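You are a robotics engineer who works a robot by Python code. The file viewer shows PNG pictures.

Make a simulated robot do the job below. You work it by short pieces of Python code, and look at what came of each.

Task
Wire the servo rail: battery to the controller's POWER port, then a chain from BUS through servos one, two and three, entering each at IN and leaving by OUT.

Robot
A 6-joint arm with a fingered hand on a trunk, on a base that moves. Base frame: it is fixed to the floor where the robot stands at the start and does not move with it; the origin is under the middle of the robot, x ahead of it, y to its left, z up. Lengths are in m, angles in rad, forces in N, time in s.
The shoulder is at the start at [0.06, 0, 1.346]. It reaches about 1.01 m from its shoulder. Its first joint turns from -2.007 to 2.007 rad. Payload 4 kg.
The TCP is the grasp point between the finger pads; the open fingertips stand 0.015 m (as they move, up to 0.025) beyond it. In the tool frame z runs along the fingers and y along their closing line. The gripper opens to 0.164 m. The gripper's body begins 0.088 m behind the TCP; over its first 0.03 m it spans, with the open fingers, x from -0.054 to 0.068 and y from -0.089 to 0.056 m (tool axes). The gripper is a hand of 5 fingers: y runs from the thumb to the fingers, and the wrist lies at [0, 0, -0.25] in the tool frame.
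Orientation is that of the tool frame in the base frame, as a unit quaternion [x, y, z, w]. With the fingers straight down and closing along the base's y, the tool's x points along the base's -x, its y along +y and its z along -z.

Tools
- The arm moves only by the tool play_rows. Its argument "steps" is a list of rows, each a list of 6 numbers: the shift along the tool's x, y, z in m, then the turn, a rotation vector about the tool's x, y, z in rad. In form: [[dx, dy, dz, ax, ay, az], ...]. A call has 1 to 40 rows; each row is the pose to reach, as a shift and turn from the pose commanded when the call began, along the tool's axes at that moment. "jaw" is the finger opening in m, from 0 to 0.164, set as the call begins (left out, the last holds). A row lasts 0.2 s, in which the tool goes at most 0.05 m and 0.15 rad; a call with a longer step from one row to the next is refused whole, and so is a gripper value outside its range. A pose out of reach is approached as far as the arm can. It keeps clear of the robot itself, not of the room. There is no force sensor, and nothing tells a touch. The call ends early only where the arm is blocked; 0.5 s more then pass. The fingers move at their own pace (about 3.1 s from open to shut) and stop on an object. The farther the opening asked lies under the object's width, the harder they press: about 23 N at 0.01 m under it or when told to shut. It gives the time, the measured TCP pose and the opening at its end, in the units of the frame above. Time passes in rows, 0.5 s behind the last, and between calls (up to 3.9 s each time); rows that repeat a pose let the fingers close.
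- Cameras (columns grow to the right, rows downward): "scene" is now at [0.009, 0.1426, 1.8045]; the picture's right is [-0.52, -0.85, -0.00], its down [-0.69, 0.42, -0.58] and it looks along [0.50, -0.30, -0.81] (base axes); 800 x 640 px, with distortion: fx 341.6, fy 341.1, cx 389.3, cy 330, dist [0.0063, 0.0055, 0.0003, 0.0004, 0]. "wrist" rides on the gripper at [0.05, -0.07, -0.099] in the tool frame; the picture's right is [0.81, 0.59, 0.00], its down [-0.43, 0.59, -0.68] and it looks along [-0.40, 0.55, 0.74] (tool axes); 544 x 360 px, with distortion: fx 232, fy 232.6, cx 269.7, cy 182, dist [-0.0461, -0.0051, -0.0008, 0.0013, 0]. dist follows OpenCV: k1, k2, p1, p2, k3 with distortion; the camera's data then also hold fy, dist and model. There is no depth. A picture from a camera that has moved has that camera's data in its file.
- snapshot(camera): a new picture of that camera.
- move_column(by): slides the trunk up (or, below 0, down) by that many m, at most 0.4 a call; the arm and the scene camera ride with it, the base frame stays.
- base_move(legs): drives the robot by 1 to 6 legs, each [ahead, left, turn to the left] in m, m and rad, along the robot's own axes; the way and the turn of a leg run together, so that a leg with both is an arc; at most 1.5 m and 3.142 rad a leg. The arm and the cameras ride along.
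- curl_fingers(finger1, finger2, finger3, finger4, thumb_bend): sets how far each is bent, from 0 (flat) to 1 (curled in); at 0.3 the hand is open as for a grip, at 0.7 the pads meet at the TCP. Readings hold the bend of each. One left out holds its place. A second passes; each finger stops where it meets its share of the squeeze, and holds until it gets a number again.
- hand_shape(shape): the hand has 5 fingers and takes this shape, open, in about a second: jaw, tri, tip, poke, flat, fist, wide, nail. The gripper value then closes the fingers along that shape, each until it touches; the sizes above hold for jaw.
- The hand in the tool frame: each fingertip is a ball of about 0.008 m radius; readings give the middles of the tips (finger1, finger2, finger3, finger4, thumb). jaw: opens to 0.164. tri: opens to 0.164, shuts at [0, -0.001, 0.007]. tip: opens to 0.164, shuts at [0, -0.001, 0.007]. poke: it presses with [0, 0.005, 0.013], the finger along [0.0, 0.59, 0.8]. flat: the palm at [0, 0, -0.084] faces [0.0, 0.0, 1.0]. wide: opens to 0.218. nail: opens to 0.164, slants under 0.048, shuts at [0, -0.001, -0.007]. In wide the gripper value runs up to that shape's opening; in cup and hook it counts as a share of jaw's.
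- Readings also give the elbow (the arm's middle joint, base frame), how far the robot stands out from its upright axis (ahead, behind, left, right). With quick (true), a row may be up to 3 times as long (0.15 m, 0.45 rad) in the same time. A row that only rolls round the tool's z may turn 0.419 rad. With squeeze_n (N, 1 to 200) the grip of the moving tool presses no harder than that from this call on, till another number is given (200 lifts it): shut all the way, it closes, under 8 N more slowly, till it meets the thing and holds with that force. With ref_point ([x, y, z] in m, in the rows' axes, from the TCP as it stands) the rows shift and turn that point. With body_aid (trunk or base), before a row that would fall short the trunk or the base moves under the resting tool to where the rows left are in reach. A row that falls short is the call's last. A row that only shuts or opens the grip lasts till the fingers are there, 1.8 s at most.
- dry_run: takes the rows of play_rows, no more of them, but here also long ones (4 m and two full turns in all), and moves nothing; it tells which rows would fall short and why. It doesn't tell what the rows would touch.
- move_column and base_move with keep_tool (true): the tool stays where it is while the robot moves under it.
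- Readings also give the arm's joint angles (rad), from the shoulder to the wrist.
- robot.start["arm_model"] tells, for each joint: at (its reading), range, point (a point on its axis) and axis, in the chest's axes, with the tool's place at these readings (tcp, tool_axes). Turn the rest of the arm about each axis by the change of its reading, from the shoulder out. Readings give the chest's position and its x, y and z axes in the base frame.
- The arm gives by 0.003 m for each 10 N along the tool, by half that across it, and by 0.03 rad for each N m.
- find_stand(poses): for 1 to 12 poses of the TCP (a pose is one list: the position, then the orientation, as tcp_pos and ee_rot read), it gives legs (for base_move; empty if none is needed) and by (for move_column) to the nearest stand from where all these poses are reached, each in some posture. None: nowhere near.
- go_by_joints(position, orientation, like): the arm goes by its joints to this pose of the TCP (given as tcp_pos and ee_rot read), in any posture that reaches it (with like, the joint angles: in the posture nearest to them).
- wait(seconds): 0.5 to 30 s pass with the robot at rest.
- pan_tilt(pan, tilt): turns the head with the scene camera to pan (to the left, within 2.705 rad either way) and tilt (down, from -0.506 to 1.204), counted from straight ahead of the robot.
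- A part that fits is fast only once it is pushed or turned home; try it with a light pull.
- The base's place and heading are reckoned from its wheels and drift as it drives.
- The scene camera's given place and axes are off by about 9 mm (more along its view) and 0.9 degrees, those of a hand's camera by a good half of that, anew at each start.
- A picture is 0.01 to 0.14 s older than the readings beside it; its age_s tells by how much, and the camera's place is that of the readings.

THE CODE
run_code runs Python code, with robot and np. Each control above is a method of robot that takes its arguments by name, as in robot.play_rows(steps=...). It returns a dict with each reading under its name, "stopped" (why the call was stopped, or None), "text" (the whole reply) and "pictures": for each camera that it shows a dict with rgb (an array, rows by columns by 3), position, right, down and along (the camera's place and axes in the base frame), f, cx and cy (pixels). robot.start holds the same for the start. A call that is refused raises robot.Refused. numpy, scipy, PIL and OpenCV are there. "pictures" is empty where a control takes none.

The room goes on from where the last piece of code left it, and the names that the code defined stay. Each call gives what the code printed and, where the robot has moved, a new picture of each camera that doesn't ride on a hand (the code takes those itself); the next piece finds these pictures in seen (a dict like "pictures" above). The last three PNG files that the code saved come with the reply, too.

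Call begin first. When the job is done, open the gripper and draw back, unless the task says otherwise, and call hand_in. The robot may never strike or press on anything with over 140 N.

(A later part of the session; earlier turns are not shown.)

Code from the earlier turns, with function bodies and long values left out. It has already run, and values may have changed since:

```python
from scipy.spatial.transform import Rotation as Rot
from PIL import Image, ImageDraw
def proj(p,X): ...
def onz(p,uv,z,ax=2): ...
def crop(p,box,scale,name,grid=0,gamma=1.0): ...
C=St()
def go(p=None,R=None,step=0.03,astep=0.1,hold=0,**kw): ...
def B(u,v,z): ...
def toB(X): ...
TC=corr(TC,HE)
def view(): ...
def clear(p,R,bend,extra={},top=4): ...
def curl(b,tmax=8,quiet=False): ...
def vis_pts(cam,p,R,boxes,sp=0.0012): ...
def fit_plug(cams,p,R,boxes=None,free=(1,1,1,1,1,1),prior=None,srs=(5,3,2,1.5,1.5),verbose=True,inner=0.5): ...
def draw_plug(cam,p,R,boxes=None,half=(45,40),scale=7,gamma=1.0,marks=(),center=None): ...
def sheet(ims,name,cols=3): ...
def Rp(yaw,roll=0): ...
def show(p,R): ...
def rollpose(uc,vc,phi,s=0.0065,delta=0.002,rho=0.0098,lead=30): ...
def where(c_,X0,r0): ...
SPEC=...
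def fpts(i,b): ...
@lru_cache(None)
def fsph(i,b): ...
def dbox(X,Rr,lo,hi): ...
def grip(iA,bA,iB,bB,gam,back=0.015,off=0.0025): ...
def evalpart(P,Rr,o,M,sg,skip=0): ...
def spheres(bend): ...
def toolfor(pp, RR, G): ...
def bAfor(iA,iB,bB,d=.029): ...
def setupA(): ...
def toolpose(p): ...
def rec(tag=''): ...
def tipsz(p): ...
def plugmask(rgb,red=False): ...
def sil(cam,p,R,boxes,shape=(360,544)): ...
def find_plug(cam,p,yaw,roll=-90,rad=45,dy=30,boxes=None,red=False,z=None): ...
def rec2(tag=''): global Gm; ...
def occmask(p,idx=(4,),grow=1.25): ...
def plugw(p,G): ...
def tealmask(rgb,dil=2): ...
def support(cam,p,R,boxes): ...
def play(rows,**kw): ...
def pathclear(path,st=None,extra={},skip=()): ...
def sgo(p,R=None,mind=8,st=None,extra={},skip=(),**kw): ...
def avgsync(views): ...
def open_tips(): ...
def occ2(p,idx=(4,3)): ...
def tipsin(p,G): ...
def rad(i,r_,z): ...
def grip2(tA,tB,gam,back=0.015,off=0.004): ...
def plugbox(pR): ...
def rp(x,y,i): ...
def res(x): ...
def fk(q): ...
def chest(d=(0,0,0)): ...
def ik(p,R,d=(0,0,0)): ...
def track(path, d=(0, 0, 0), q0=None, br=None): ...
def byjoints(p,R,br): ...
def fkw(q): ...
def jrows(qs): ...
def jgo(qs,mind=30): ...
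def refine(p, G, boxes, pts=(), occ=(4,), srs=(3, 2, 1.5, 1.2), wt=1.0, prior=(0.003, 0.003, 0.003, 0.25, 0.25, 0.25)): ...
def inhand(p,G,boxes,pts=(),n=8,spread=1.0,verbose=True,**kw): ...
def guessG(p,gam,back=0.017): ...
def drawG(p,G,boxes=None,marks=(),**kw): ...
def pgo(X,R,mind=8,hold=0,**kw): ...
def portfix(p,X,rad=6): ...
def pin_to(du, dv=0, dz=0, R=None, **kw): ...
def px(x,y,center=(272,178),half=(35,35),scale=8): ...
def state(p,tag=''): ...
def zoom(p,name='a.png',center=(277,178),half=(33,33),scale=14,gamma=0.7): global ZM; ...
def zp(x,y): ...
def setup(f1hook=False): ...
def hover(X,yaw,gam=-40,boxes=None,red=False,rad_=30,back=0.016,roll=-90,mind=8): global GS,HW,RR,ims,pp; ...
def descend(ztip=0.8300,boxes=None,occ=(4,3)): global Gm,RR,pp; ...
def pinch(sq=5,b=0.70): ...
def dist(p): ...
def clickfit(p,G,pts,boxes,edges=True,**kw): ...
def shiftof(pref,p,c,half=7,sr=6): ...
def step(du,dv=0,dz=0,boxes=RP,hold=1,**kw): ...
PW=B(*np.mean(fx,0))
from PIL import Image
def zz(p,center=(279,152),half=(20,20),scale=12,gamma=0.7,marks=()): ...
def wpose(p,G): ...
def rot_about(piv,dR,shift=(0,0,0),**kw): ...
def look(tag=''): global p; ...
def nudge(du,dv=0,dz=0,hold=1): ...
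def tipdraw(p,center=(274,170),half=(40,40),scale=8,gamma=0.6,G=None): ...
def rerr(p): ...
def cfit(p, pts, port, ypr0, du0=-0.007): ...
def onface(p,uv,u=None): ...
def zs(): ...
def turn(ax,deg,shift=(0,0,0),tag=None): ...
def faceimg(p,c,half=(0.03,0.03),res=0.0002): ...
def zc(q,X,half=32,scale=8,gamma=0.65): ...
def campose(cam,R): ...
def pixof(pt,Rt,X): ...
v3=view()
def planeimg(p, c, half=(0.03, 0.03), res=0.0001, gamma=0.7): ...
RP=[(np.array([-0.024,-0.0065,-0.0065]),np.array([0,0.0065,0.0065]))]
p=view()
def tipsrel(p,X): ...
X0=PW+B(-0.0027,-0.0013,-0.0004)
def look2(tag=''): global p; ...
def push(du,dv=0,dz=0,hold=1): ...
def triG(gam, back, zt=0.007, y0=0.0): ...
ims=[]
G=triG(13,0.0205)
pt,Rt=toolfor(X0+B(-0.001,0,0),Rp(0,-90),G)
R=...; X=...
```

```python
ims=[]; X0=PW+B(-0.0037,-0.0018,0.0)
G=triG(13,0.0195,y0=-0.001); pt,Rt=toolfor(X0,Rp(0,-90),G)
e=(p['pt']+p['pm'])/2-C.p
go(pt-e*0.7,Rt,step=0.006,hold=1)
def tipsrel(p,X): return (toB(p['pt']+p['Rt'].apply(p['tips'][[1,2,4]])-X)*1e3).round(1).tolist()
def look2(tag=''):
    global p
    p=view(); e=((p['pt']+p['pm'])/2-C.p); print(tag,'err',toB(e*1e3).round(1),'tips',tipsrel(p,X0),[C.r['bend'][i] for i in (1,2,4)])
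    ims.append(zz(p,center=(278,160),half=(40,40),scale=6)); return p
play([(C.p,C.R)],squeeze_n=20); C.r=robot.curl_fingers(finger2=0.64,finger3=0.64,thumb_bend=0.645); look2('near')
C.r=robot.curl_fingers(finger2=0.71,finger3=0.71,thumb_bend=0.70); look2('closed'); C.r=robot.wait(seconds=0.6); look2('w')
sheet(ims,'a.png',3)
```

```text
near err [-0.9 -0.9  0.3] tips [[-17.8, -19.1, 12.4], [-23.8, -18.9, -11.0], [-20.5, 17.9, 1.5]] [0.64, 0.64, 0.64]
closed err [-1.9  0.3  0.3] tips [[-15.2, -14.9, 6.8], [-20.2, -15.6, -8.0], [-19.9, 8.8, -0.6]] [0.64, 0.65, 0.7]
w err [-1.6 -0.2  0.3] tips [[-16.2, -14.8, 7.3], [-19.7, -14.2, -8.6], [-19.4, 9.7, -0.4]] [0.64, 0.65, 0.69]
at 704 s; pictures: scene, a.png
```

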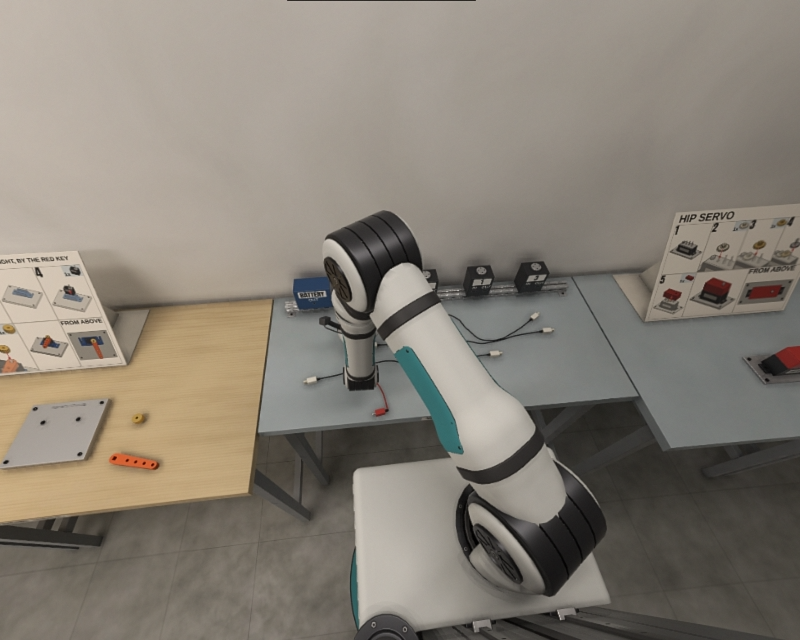

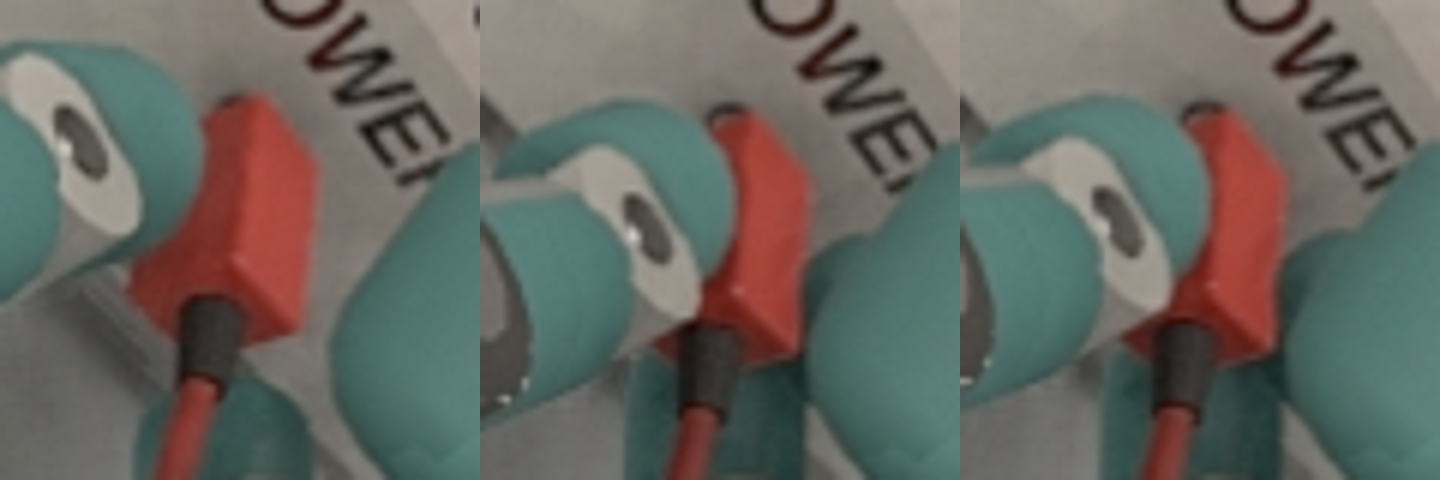

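```python
ims=[]
go(C.p+B(0,0.0015,0.0003),step=0.003,hold=1,squeeze_n=35); look2('sq')
push(2); push(2); push(1.5); push(1.5)
sheet(ims,'a.png',3)
```

```text
sq err [-1.  -0.6  0.8] tips [[-15.1, -15.5, 7.7], [-18.9, -13.8, -7.4], [-19.7, 8.6, 1.7]] [0.64, 0.64, 0.7]
(2, 0, 0) err [-1.6 -0.  -0.6] tips [[-13.4, -15.3, 6.7], [-16.7, -14.4, -8.4], [-19.7, 8.7, 0.7]] [0.63, 0.64, 0.7]
(2, 0, 0) err [-3.2  0.1 -0.1] tips [[-12.6, -15.4, 7.3], [-16.6, -14.6, -8.6], [-19.6, 7.7, 0.6]] [0.63, 0.63, 0.7]
(1.5, 0, 0) err [-1.4 -1.2  0.2] tips [[-11.1, -11.7, 8.1], [-14.4, -11.2, -6.7], [-12.7, 13.3, 1.7]] [0.66, 0.66, 0.7]
(1.5, 0, 0) err [-1.5  0.5 -0.8] tips [[-9.5, -10.9, 7.9], [-13.6, -10.7, -8.2], [-13.4, 11.1, 0.6]] [0.65, 0.65, 0.7]
at 707 s; pictures: scene, a.png
```

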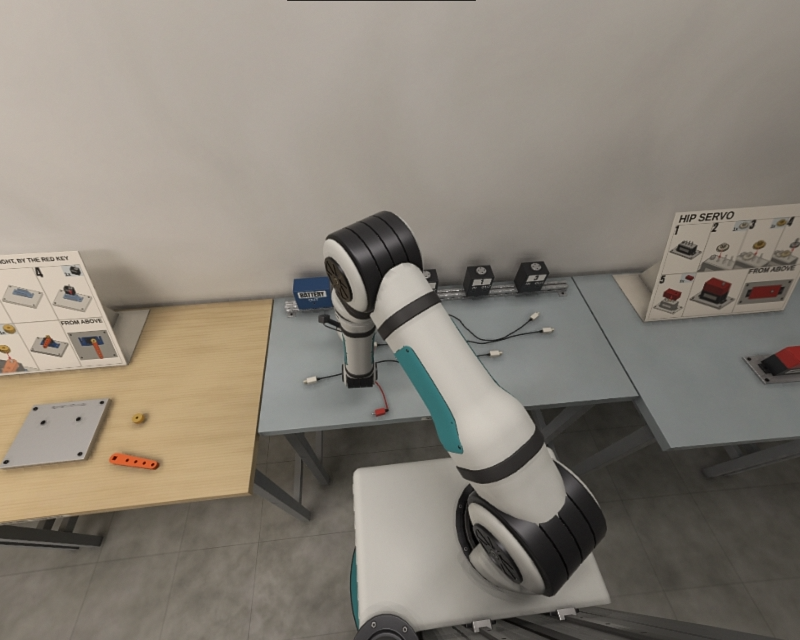

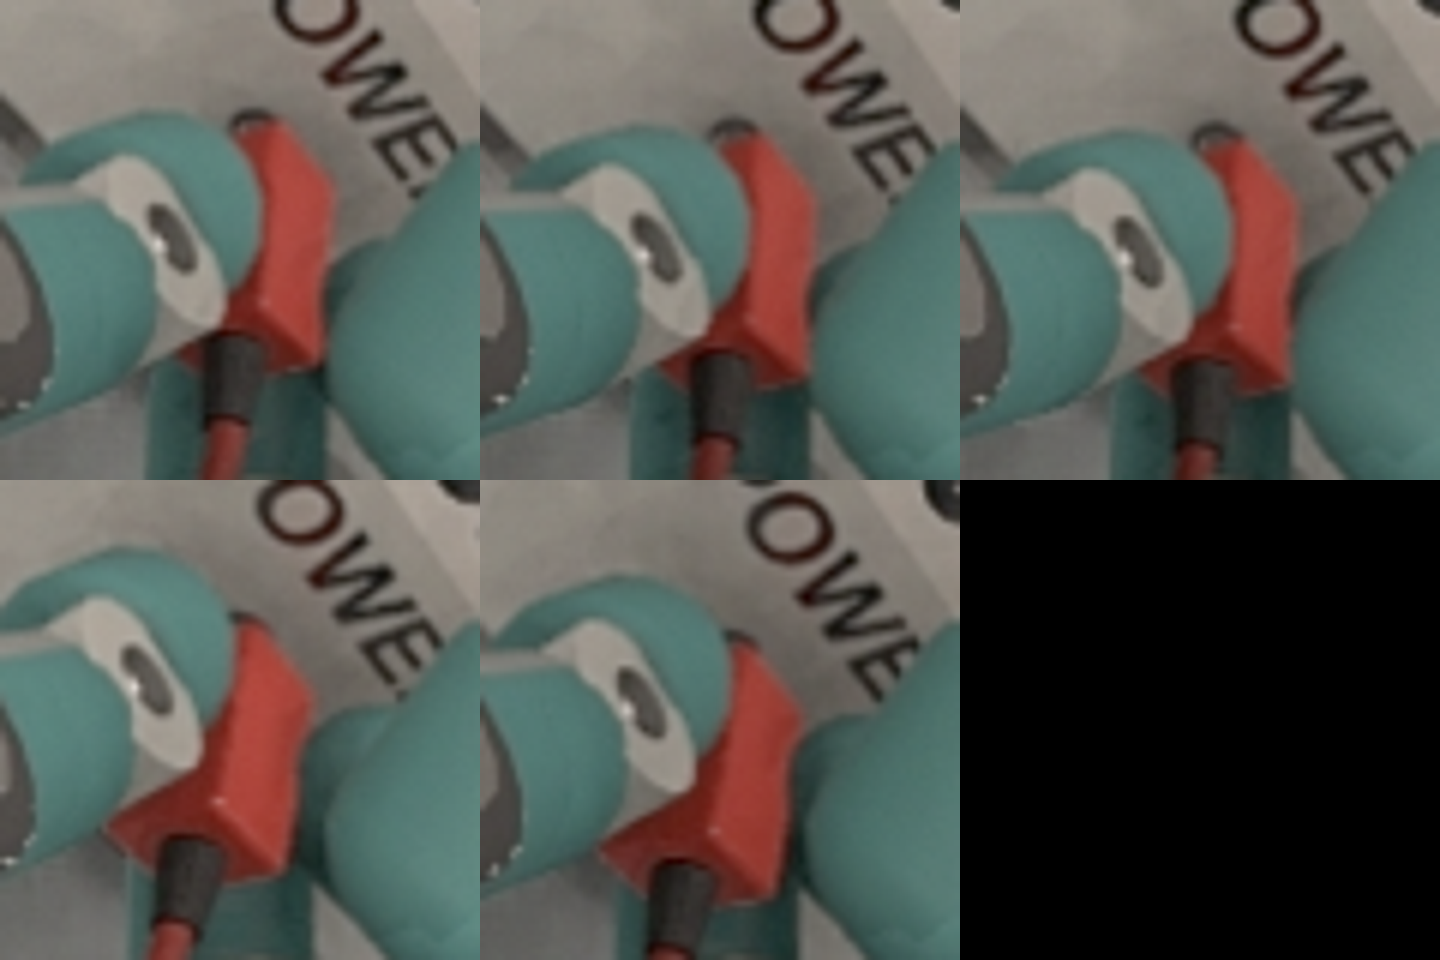

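```python
ims=[]
go(C.p+B(-0.001,0,0),squeeze_n=10,hold=1); C.r=robot.curl_fingers(finger2=0.56,finger3=0.56,thumb_bend=0.56); look2('open')
ST=['H',0.56,0.56,1.0,0.56]
go(C.p+B(-0.02,0,0.012),step=0.01); look2('back')
sgo(C.p+B(-0.03,0,0.07))
sheet(ims,'a.png',2)
print(SPEC)
curl([None,None,None,0.55,None]); C.r=robot.hand_shape(shape='poke'); C.r=robot.wait(seconds=3); print(C.r['fingertips'],C.r.get('bend'))
p=view(); Image.fromarray(p['rgb']).resize((1088,720),Image.LANCZOS).save('w.png')
```

```text
open err [ 0.2 -1.  -0.8] tips [[-6.3, -19.6, 11.8], [-12.1, -18.0, -14.9], [-10.9, 24.9, -0.2]] [0.61, 0.61, 0.63]
back err [-0.8 -1.3  0.9] tips [[-26.1, -26.8, 31.5], [-36.4, -25.8, -4.4], [-33.8, 36.7, 14.0]] [0.57, 0.57, 0.56]
{'H': [[0.072, -0.045], [0.047, -0.024], [0.027, -0.031]], 'S': [[0.036, -0.039], [0.03, -0.007], [0.0255, 0.0155]], 'P': [[0.022, -0.043], [0.01, -0.016], [0, 0.007]]}
t 717.5 bend [0.75, 0.56, 0.56, 0.55, 0.56] tips [[0.0265, -0.0084, -0.0318], [0.0219, 0.0294, 0.0063], [-0.0224, 0.0301, 0.0069], [-0.0365, -0.0118, 0.0061], [0.0003, -0.0369, 0.0072]]
[[0.0265, -0.0084, -0.0318], [0.0158, 0.0214, -0.032], [-0.0167, 0.0222, -0.0311], [-0.0266, -0.0094, -0.0319], [-0.0001, -0.0003, 0.0069]] [0.75, 0.75, 0.75, 0.75, 0.83]
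at 721 s; pictures: scene, a.png, w.png
```

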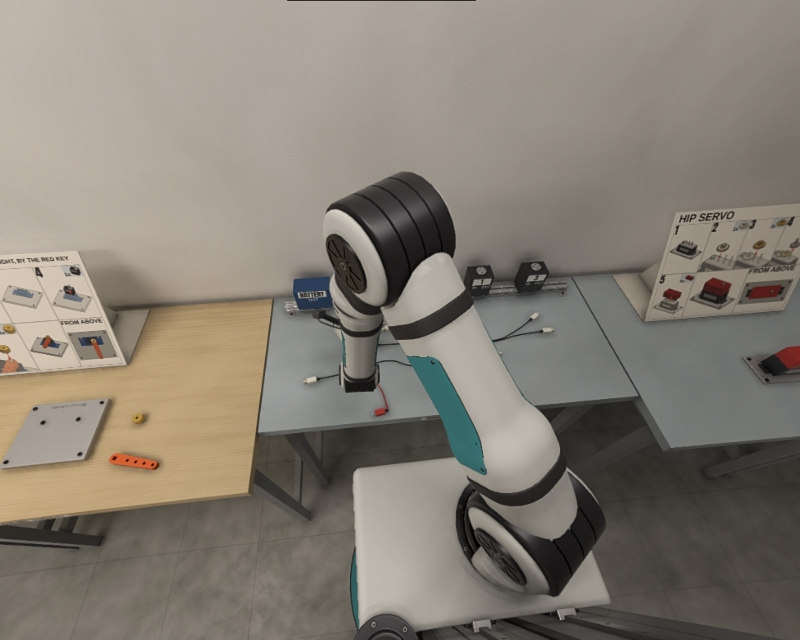

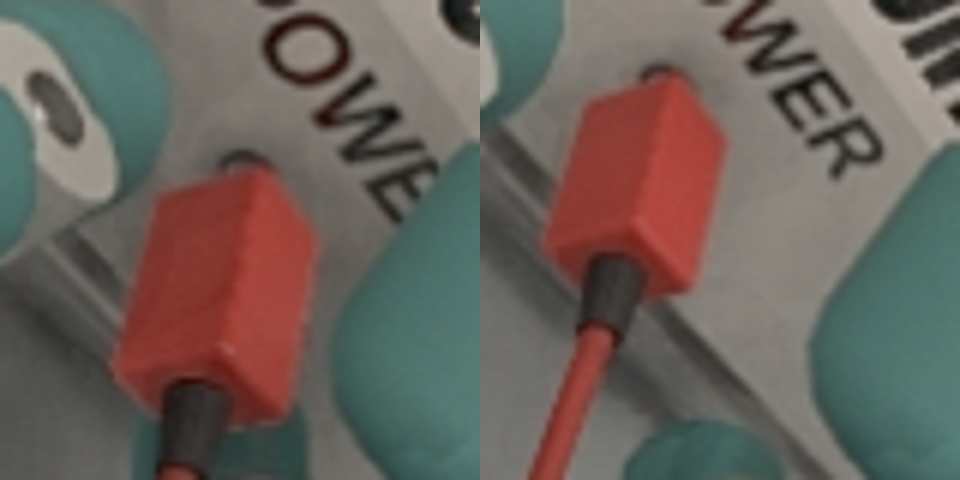

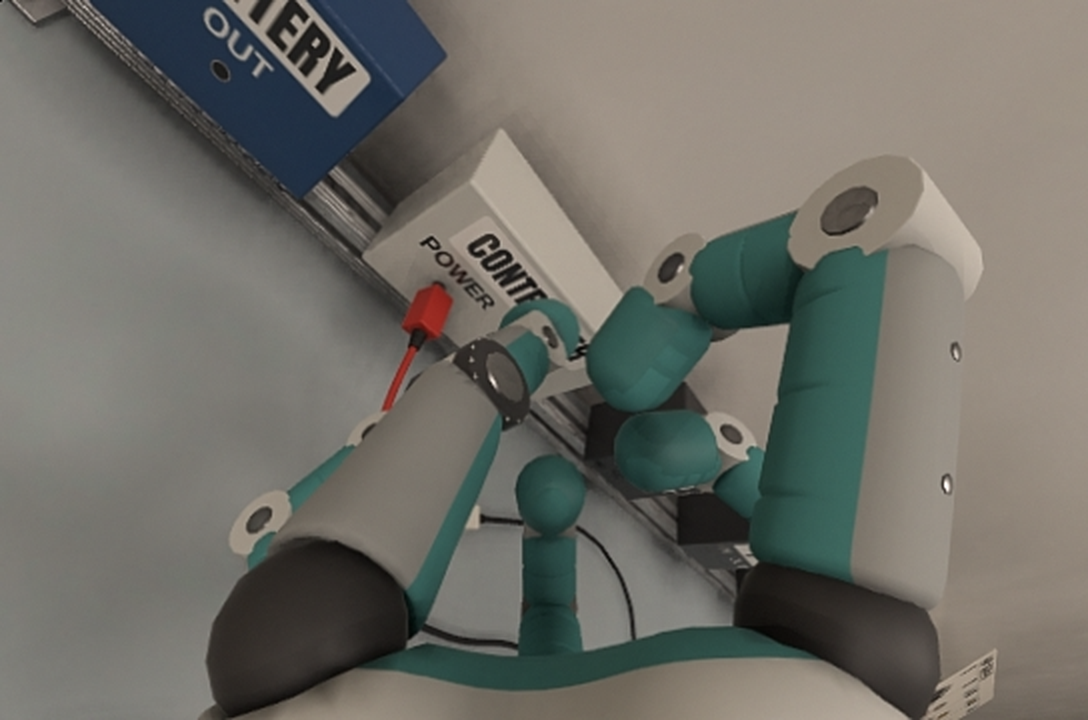

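```python
ST=['H','H','H','H','P']; TIP=np.array([0,0,0.007])
def pokeR(beta=28,psi=0,yaw=0):
    b=np.radians(beta); f=np.array([0,np.sin(b),np.cos(b)]); upv=np.array([0,np.cos(b),-np.sin(b)]); M=np.c_[f,np.cross(upv,f),upv]
    return Rp(yaw,psi)*Rot.from_matrix(M).inv()
for beta,psi in [(30,0),(30,-30),(30,30),(30,45),(30,-45),(36,0)]:
    Rt=pokeR(beta,psi); pt=X0+B(-0.032,0,0.010)-Rt.apply(TIP)
    print(beta,psi,toB(Rt.apply([0,0,1])).round(2),'cam',toB(pt+Rt.apply(TC['position'])-PW).round(3),clear(pt,Rt,ST)[:3],track([(C.p,C.R),(pt,Rt)],br=1))
```

```text
30 0 [ 0.87  0.   -0.5 ] cam [-0.169  0.048  0.001] [(27.6, 'thumb_bend.2', 'ctl'), (28.2, 'cam', 'bench'), (35.1, 'finger2.1', 'ctl')] start [-0.59  0.72  0.    2.29  0.61 -1.24  1.5 ] end [-0.5   0.77  0.    2.15  0.59 -0.85 -0.14] margins [1.37 1.03 0.27 2.25 0.18 1.51] min|q6| 0.85
30 -30 [ 0.87 -0.25 -0.43] cam [-0.169  0.037 -0.023] [(2.6, 'cam', 'bench'), (20.5, 'finger1.0', 'bench'), (27.6, 'thumb_bend.2', 'ctl')] start [-0.59  0.72  0.    2.29  0.61 -1.24  1.5 ] end [-0.63  0.85  0.    2.02  1.05 -0.97 -0.85] margins [1.32 1.02 0.27 1.82 0.18 1.51] min|q6| 0.94
30 30 [ 0.87  0.25 -0.43] cam [-0.169  0.046  0.027] [(20.5, 'finger4.0', 'bench'), (27.6, 'thumb_bend.2', 'ctl'), (34.4, 'finger3.1', 'ctl')] start [-0.59  0.72  0.    2.29  0.61 -1.24  1.5 ] end [-0.35  0.79  0.    2.2   0.08 -0.98  0.58] margins [1.37 1.03 0.27 2.25 0.18 1.51] min|q6| 0.98
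30 45 [ 0.87  0.35 -0.35] cam [-0.169  0.04   0.039] [(5.2, 'finger4.0', 'bench'), (27.6, 'thumb_bend.2', 'ctl'), (34.4, 'finger3.1', 'ctl')] start [-0.59  0.72  0.    2.29  0.61 -1.24  1.5 ] end [-0.28  0.85  0.    2.2  -0.11 -1.12  0.87] margins [1.37 1.03 0.27 2.25 0.16 1.51] min|q6| 1.12
30 -45 [ 0.87 -0.35 -0.35] cam [-0.169  0.027 -0.032] [(-7.3, 'cam', 'bench'), (5.2, 'finger1.0', 'bench'), (27.6, 'thumb_bend.2', 'ctl')] start [-0.59  0.72  0.    2.29  0.61 -1.24  1.5 ] end [-0.68  0.92  0.    1.94  1.18 -1.09 -1.13] margins [1.28 1.02 0.27 1.68 0.18 1.51] min|q6| 0.97
36 0 [ 0.81 -0.   -0.59] cam [-0.169  0.048  0.015] [(27.6, 'thumb_bend.2', 'ctl'), (30.2, 'finger2.1', 'ctl'), (30.2, 'finger3.1', 'ctl')] start [-0.59  0.72  0.    2.29  0.61 -1.24  1.5 ] end [-0.49  0.72  0.    2.13  0.63 -0.69 -0.21] margins [1.37 1.01 0.27 2.23 0.18 1.51] min|q6| 0.69
at 721 s; pictures: none, as the robot has not moved
```

```python
Rt=pokeR(33,0); pt=X0+B(-0.032,0,0.010)-Rt.apply(TIP)
sgo(pt+B(-0.03,0,0.07),Rt,squeeze_n=200); sgo(pt+B(-0.012,0,0.012),Rt,hold=2); p=view()
Image.fromarray(p['rgb']).resize((1088,720),Image.LANCZOS).save('w.png'); state(p)
X,R=fit_plug([p],X0,Rp(0,-90),boxes=RP,free=(1,1,1,0,0,0),verbose=False,srs=(4,3,2,1.5),prior=[.001,.002,.002,.15,.15,.15])
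print((toB(X-PW)*1e3).round(1)); Image.fromarray(draw_plug(p,X,R,boxes=RP,scale=8,gamma=0.7,marks=[PW])).save('a.png')
```

```text
err [-0.7  0.6 -0.4] tips [[-16.7, 22.2, -31.1], [-0.1, -0.3, 6.9]]
[-1.5 -3.5 -1.4]
at 726 s; pictures: scene, w.png, a.png
```

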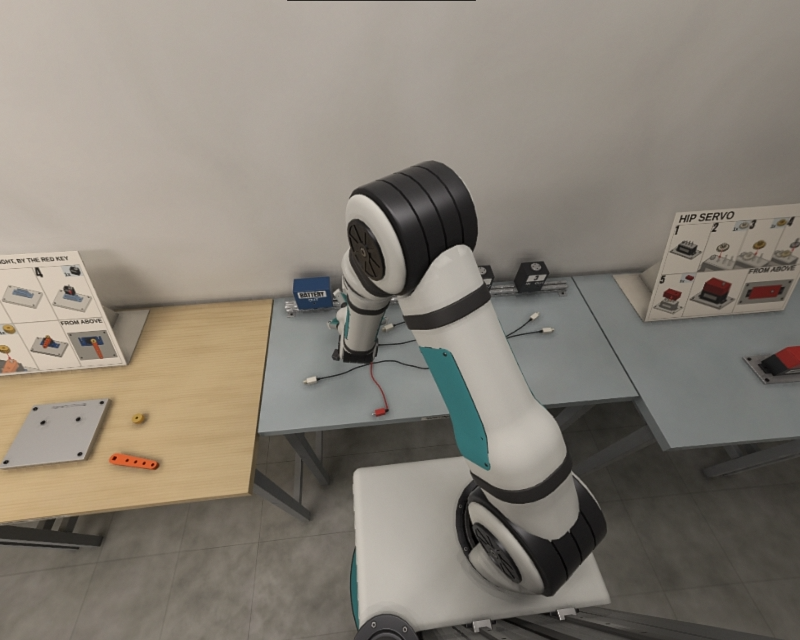

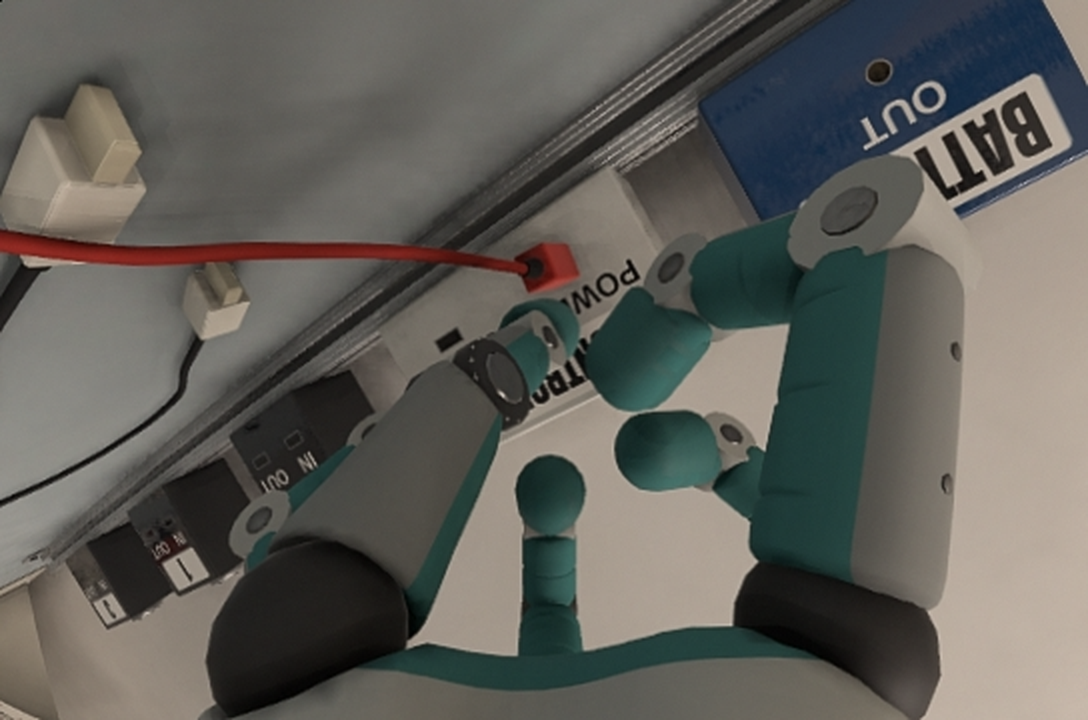

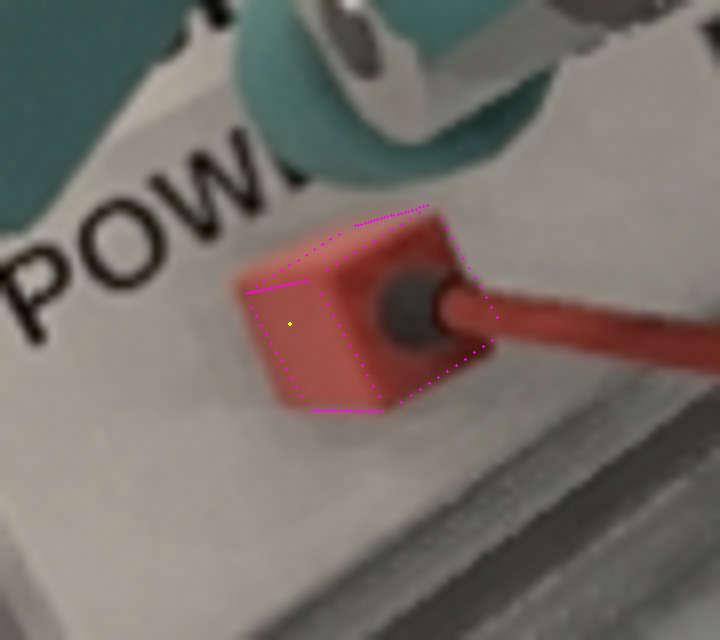

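```python
ims=[]
def tipw(p): return p['pt']+p['Rt'].apply(p['tips'][4])
def look2(tag=''):
    global p
    p=view(); e=((p['pt']+p['pm'])/2-C.p); print(tag,'err',toB(e*1e3).round(1),'tip',(toB(tipw(p)-PW)*1e3).round(1),(p['tips'][4]*1e3).round(1))
    ims.append(np.array(Image.fromarray(zz(p,center=(275,152),half=(36,36),scale=6)).rotate(180))); return p
go(PW+B(-0.041,-0.0024,0.0085)-Rt.apply(TIP)-B(-0.0005,0.0004,-0.0003),step=0.008,hold=1); look2()
push(3); push(2); push(2); push(2); push(2)
sheet(ims,'a.png',3)
```

```text
err [ 0.6  0.2 -0.4] tip [-39.5  -2.7   8. ] [-0.1 -0.3  6.9]
(3, 0, 0) err [-0.4 -1.1 -0.2] tip [-38.3  -4.5   8.2] [-0.1 -0.3  6.9]
(2, 0, 0) err [-2.2 -1.1 -0.4] tip [-38.1  -4.6   8. ] [-0.1 -0.3  6.9]
(2, 0, 0) err [-3.5 -0.5  0. ] tip [-36.9  -3.5   8.6] [-0.1 -0.3  6.9]
(2, 0, 0) err [-4.6 -0.2  0.4] tip [-38.   -3.6   8.9] [-0.1 -1.   5.2]
(2, 0, 0) err [-5.6 -0.4  0. ] tip [-35.5  -3.2   9.9] [0.3 0.1 5.7]
at 730 s; pictures: scene, a.png
```

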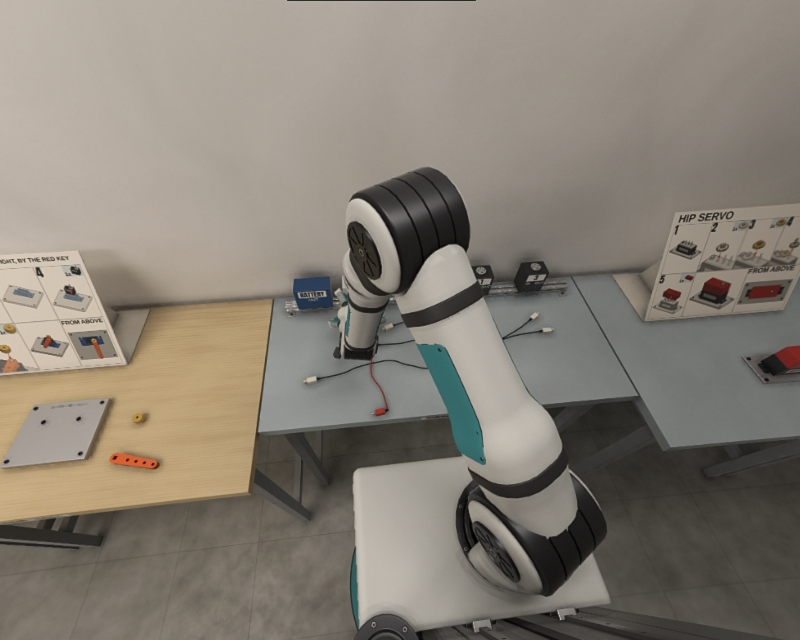

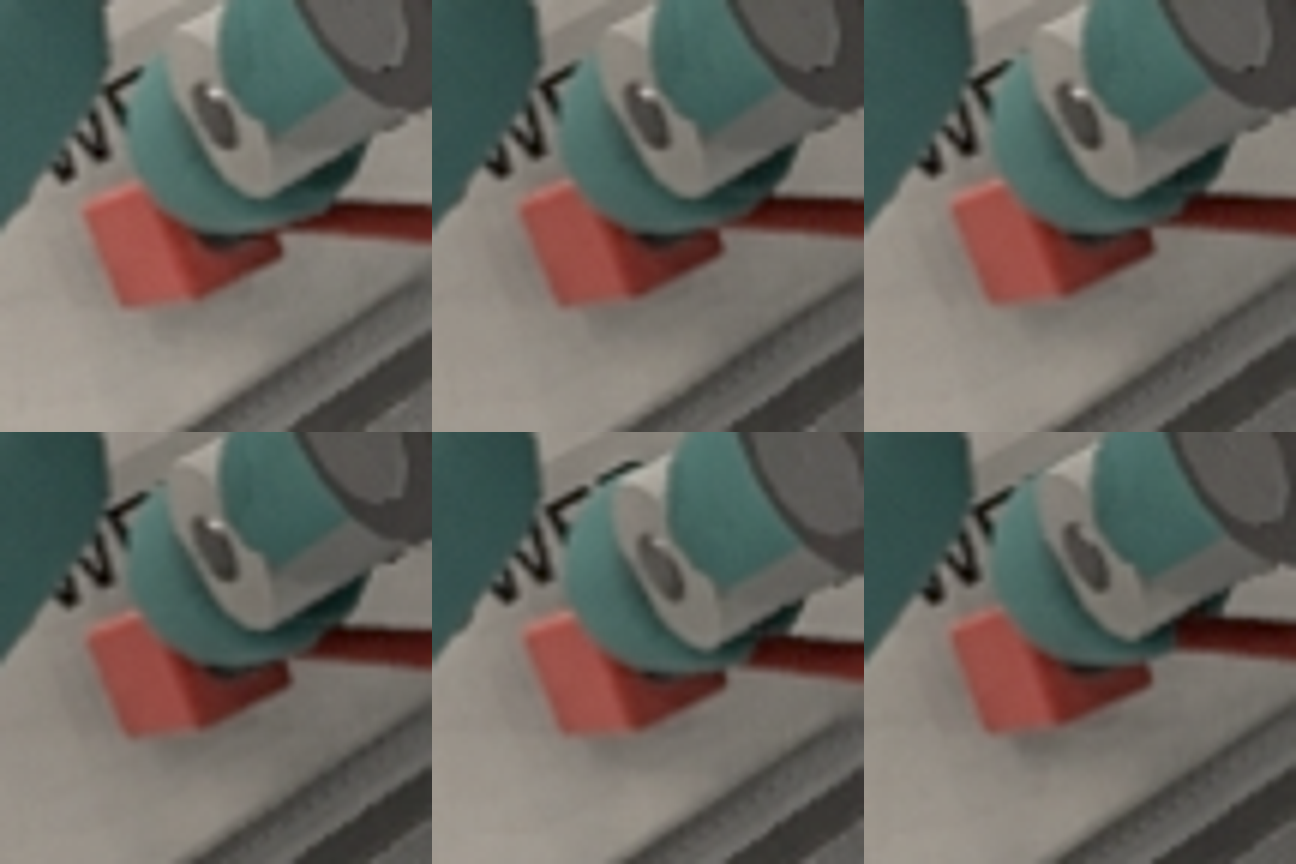

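```python
ims=[]
for k in range(4):
    push(1.6,0.2,-0.2)
    if toB((p['pt']+p['pm'])/2-C.p)[0]<-0.0092: break
sheet(ims,'a.png',2)
```

```text
(1.6, 0.2, -0.2) err [-4.3 -0.3 -0.6] tip [-33.1  -3.1  10.1] [0.1 0.9 5.1]
(1.6, 0.2, -0.2) err [-5.2 -0.4 -0.3] tip [-31.7  -2.9   7.6] [-0.1 -0.3  7. ]
(1.6, 0.2, -0.2) err [-6.5 -0.7  0.2] tip [-32.4  -3.    7.4] [-0.1 -1.2  6.5]
(1.6, 0.2, -0.2) err [-8.4 -0.8 -1.4] tip [-32.5  -3.    7.2] [ 0.2 -0.1  5.8]
at 733 s; pictures: scene, a.png
```

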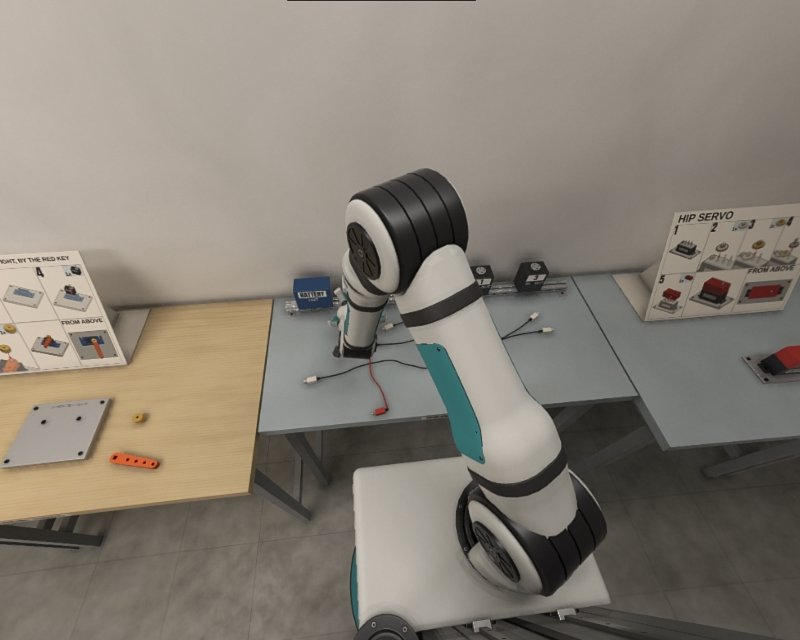

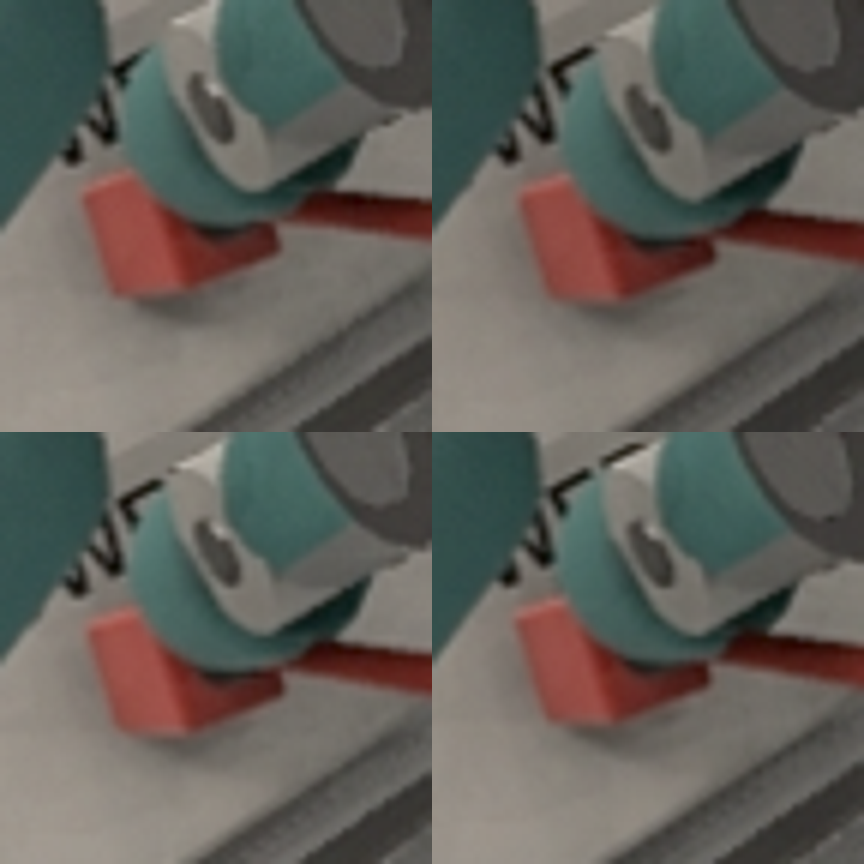

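```python
ims=[]
push(1.2); 
go(C.p+B(-0.012,0,0.0),step=0.005); go(C.p+B(-0.012,0,0.01),step=0.01); look2('off')
def topshot(X,dvs=(0.0,0.03,-0.03),n=500,h=(0.17,0.2),R0=None):
    best=[]; R0=R0 or v3['Rc']
    for rv in np.random.RandomState(0).randn(n,3)*0.2:
        Rt=Rot.from_rotvec(rv)*R0
        for dv in dvs:
            for h_ in h:
                pt=campose(X+B(-0.008,dv,h_),Rt); uv=pixof(pt,Rt,X)
                if not(70<uv[0]<300 and 35<uv[1]<100): continue
                best.append(((Rt*C.R.inv()).magnitude()*0.3+h_*5+abs(dv)*2,pt,Rt))
    best.sort(key=lambda b:b[0])
    for _,pt,Rt in best:
        if clear(pt,Rt,ST)[0][0]>12: return pt,Rt
pt,Rt=topshot(PW); print(track([(C.p,C.R),(pt,Rt)],br=1))
sgo(C.p+B(-0.02,0,0.09)); sgo(pt,Rt,hold=2); v4=view()
def gapimg(q,X,half=(0.02,0.025),res=0.00007):
    im=Image.fromarray(planeimg(q,X+B(-0.015,0,0.0065),half,res)); d=ImageDraw.Draw(im)
    for k in range(-40,11,5): y=(half[1]-(k*1e-3+0.015))/res; d.line([(0,y),(30,y)],fill=(255,255,0)); d.text((34,y-5),str(k),fill=(255,255,0))
    return np.array(im)
sheet([gapimg(v3,PW),gapimg(v4,PW)],'a.png',2)
```

```text
(1.2, 0, 0) err [-9.4 -0.4 -1.1] tip [-30.5  -2.8   8. ] [0.  1.2 7. ]
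off err [ 0.7  0.1 -1.3] tip [-44.6  -1.7  16.4] [0.1 0.1 6.9]
start [-0.51  0.71  0.    2.18  0.62 -0.78 -0.18] end [-0.36  0.59  0.    1.96  1.27 -0.74  0.2 ] margins [1.45 0.9  0.39 1.59 0.62 2.8 ] min|q6| 0.74
at 740 s; pictures: scene, a.png
```

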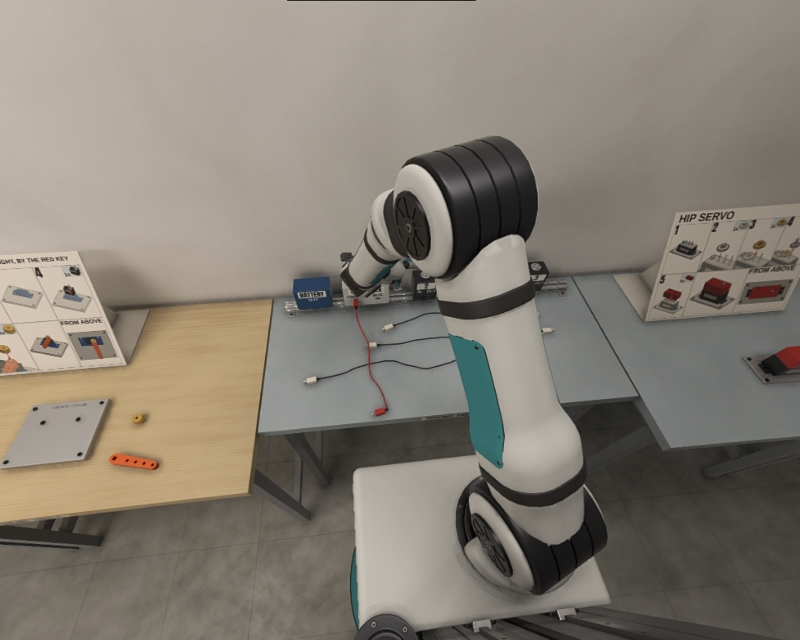

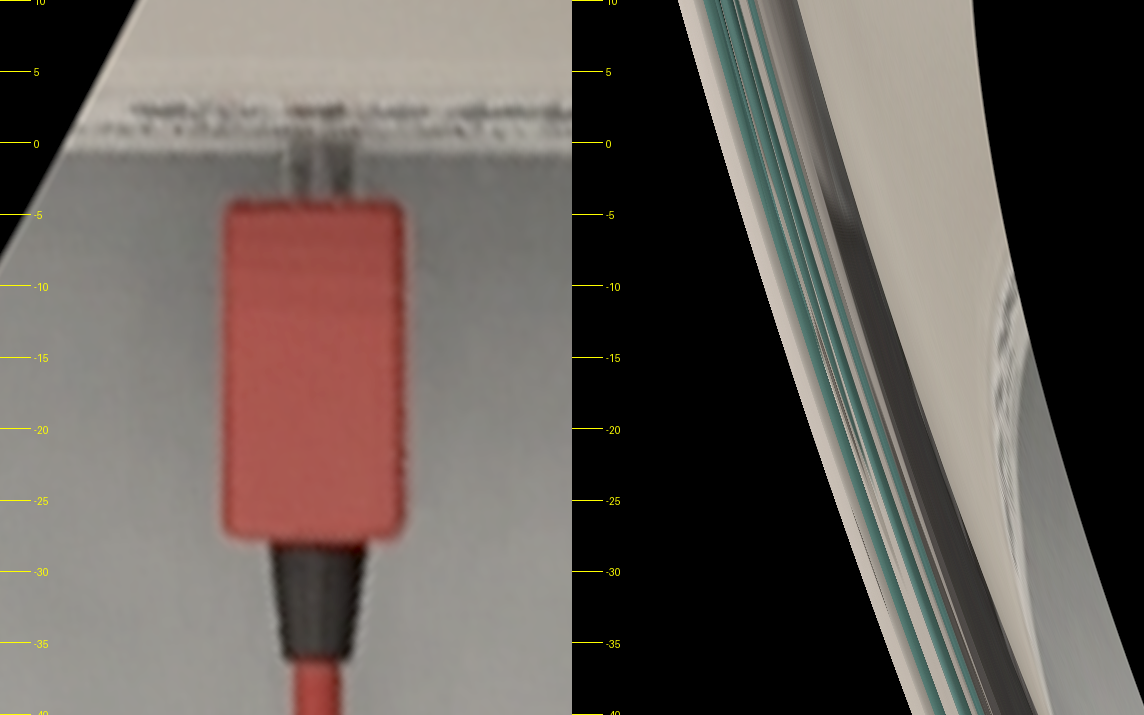

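```python
def pixof(pt,Rt,X):
    x=Rt.inv().apply(X-pt); d=x-TC['position']
    return proj(TC,x) if d@TC['along']>0.5*np.linalg.norm(d) else np.array([-999,-999.])
TOPR=v3['Rc']; TOPD=v3['pc']-PW+TOPR.apply([0,0,0])
sgo(PW+TOPD,TOPR,hold=2); v4=view()
sheet([gapimg(v3,PW),gapimg(v4,PW)],'a.png',2)
```

```text
at 741 s; pictures: scene, a.png
```

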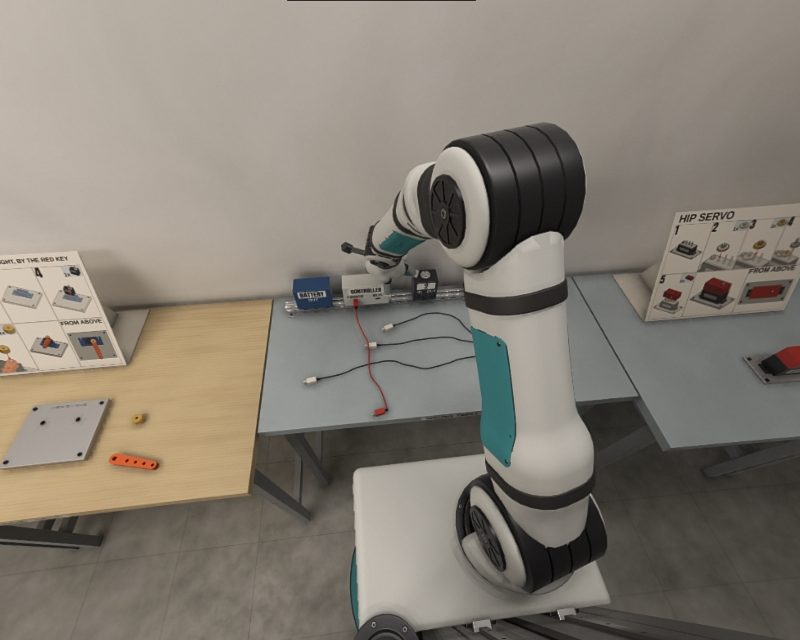

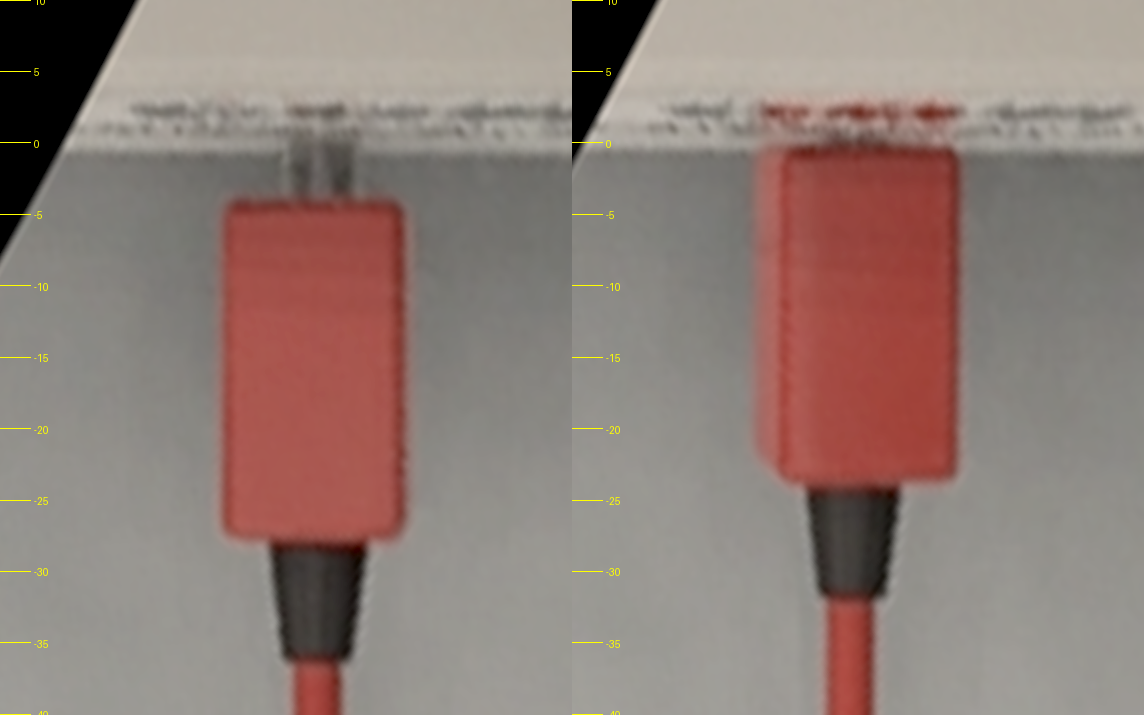

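```python
sgo(C.p+B(-0.10,0,0.04))
curl([None,None,0.5,0.55,0.55],quiet=True); curl([None,None,None,1.0,None],quiet=True); curl([None,None,0.57,None,0.675]); ST=['H','H',0.57,1.0,0.675]
s=robot.snapshot(camera='scene')['pictures']['scene']
crop(s,(290,290,450,440),6,'a.png',grid=10)
print(toB(onz(s,(378,412),0.827)),toB(onz(s,(357,304),0.87)))
GS=grip2(rad(2,0.0175,0.0075),np.array([0,-0.012,0.006]),-40,back=0.016,off=0.003)
pk=toolfor(B(0.49,0.0,0.827),Rp(120,-90),GS); PB=B(0.816,0.1495,0.870)
for roll in (-90,-75,-60):
    pi=toolfor(PB+B(-0.007,0,0),Rp(0,roll),GS); print(roll,clear(*pi,['H','H',0.67,1.0,0.69]))
    for br in (0,1): print('  ',br,track([pk,pi],br=br))
print(C.r['joint angles'])
```

```text
t 752.2 bend [0.75, 0.75, 0.56, 1.0, 0.68] tips [[0.0265, -0.0084, -0.0318], [0.0158, 0.0214, -0.032], [-0.0217, 0.0283, 0.0068], [0.0197, 0.0053, -0.0459], [-0.0001, -0.0117, 0.0052]]
[0.491  0.0099 0.827 ] [0.8043 0.045  0.87  ]
-90 [(10.2, 'finger1.1', 'bat'), (11.5, 'finger2.1', 'bat'), (13.8, 'thumb_bend.2', 'bat'), (14.7, 'finger3.2', 'bat')]
   0 start [ 0.07  0.77  0.    2.21  0.95  0.96 -1.83] end [-0.69  0.82  0.    1.82  4.39  0.6  -2.62] margins [ 1.26  0.98  0.22 -1.53  0.45  0.38] min|q6| 0.56
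   1 start [ 0.07  0.77  0.    2.21 -2.19 -0.96  1.31] end [-0.69  0.82  0.    1.82  1.25 -0.6   0.52] margins [1.26 0.98 0.22 0.67 0.45 1.68] min|q6| 0.56
-75 [(10.1, 'finger2.1', 'bat'), (12.4, 'finger1.1', 'bat'), (13.8, 'thumb_bend.2', 'bat'), (14.7, 'finger3.2', 'bat')]
   0 start [ 0.07  0.77  0.    2.21  0.95  0.96 -1.83] end [-0.62  0.78  0.    1.92  3.93  0.52 -2.05] margins [ 1.33  1.03  0.26 -1.07  0.45  0.95] min|q6| 0.52
   1 start [ 0.07  0.77  0.    2.21 -2.19 -0.96  1.31] end [-0.62  0.78  0.    1.92  0.79 -0.52  1.09] margins [1.33 1.03 0.26 0.67 0.45 1.52] min|q6| 0.52
-60 [(10.1, 'finger2.1', 'bat'), (13.8, 'thumb_bend.2', 'bat'), (14.0, 'finger1.1', 'bat'), (14.7, 'finger3.2', 'bat')]
   0 start [ 0.07  0.77  0.    2.21  0.95  0.96 -1.83] end [-0.55  0.78  0.    1.98  3.45  0.59 -1.46] margins [ 1.41  1.08  0.31 -0.58  0.41  1.17] min|q6| 0.59
   1 start [ 0.07  0.77  0.    2.21 -2.19 -0.96  1.31] end [-0.55  0.78  0.    1.98  0.3  -0.59  1.68] margins [1.41 1.08 0.31 0.67 0.41 1.23] min|q6| 0.59
[-0.311, 0.244, 0.0, 2.213, 1.991, -0.288, -0.419]
at 752 s; pictures: scene, a.png
```

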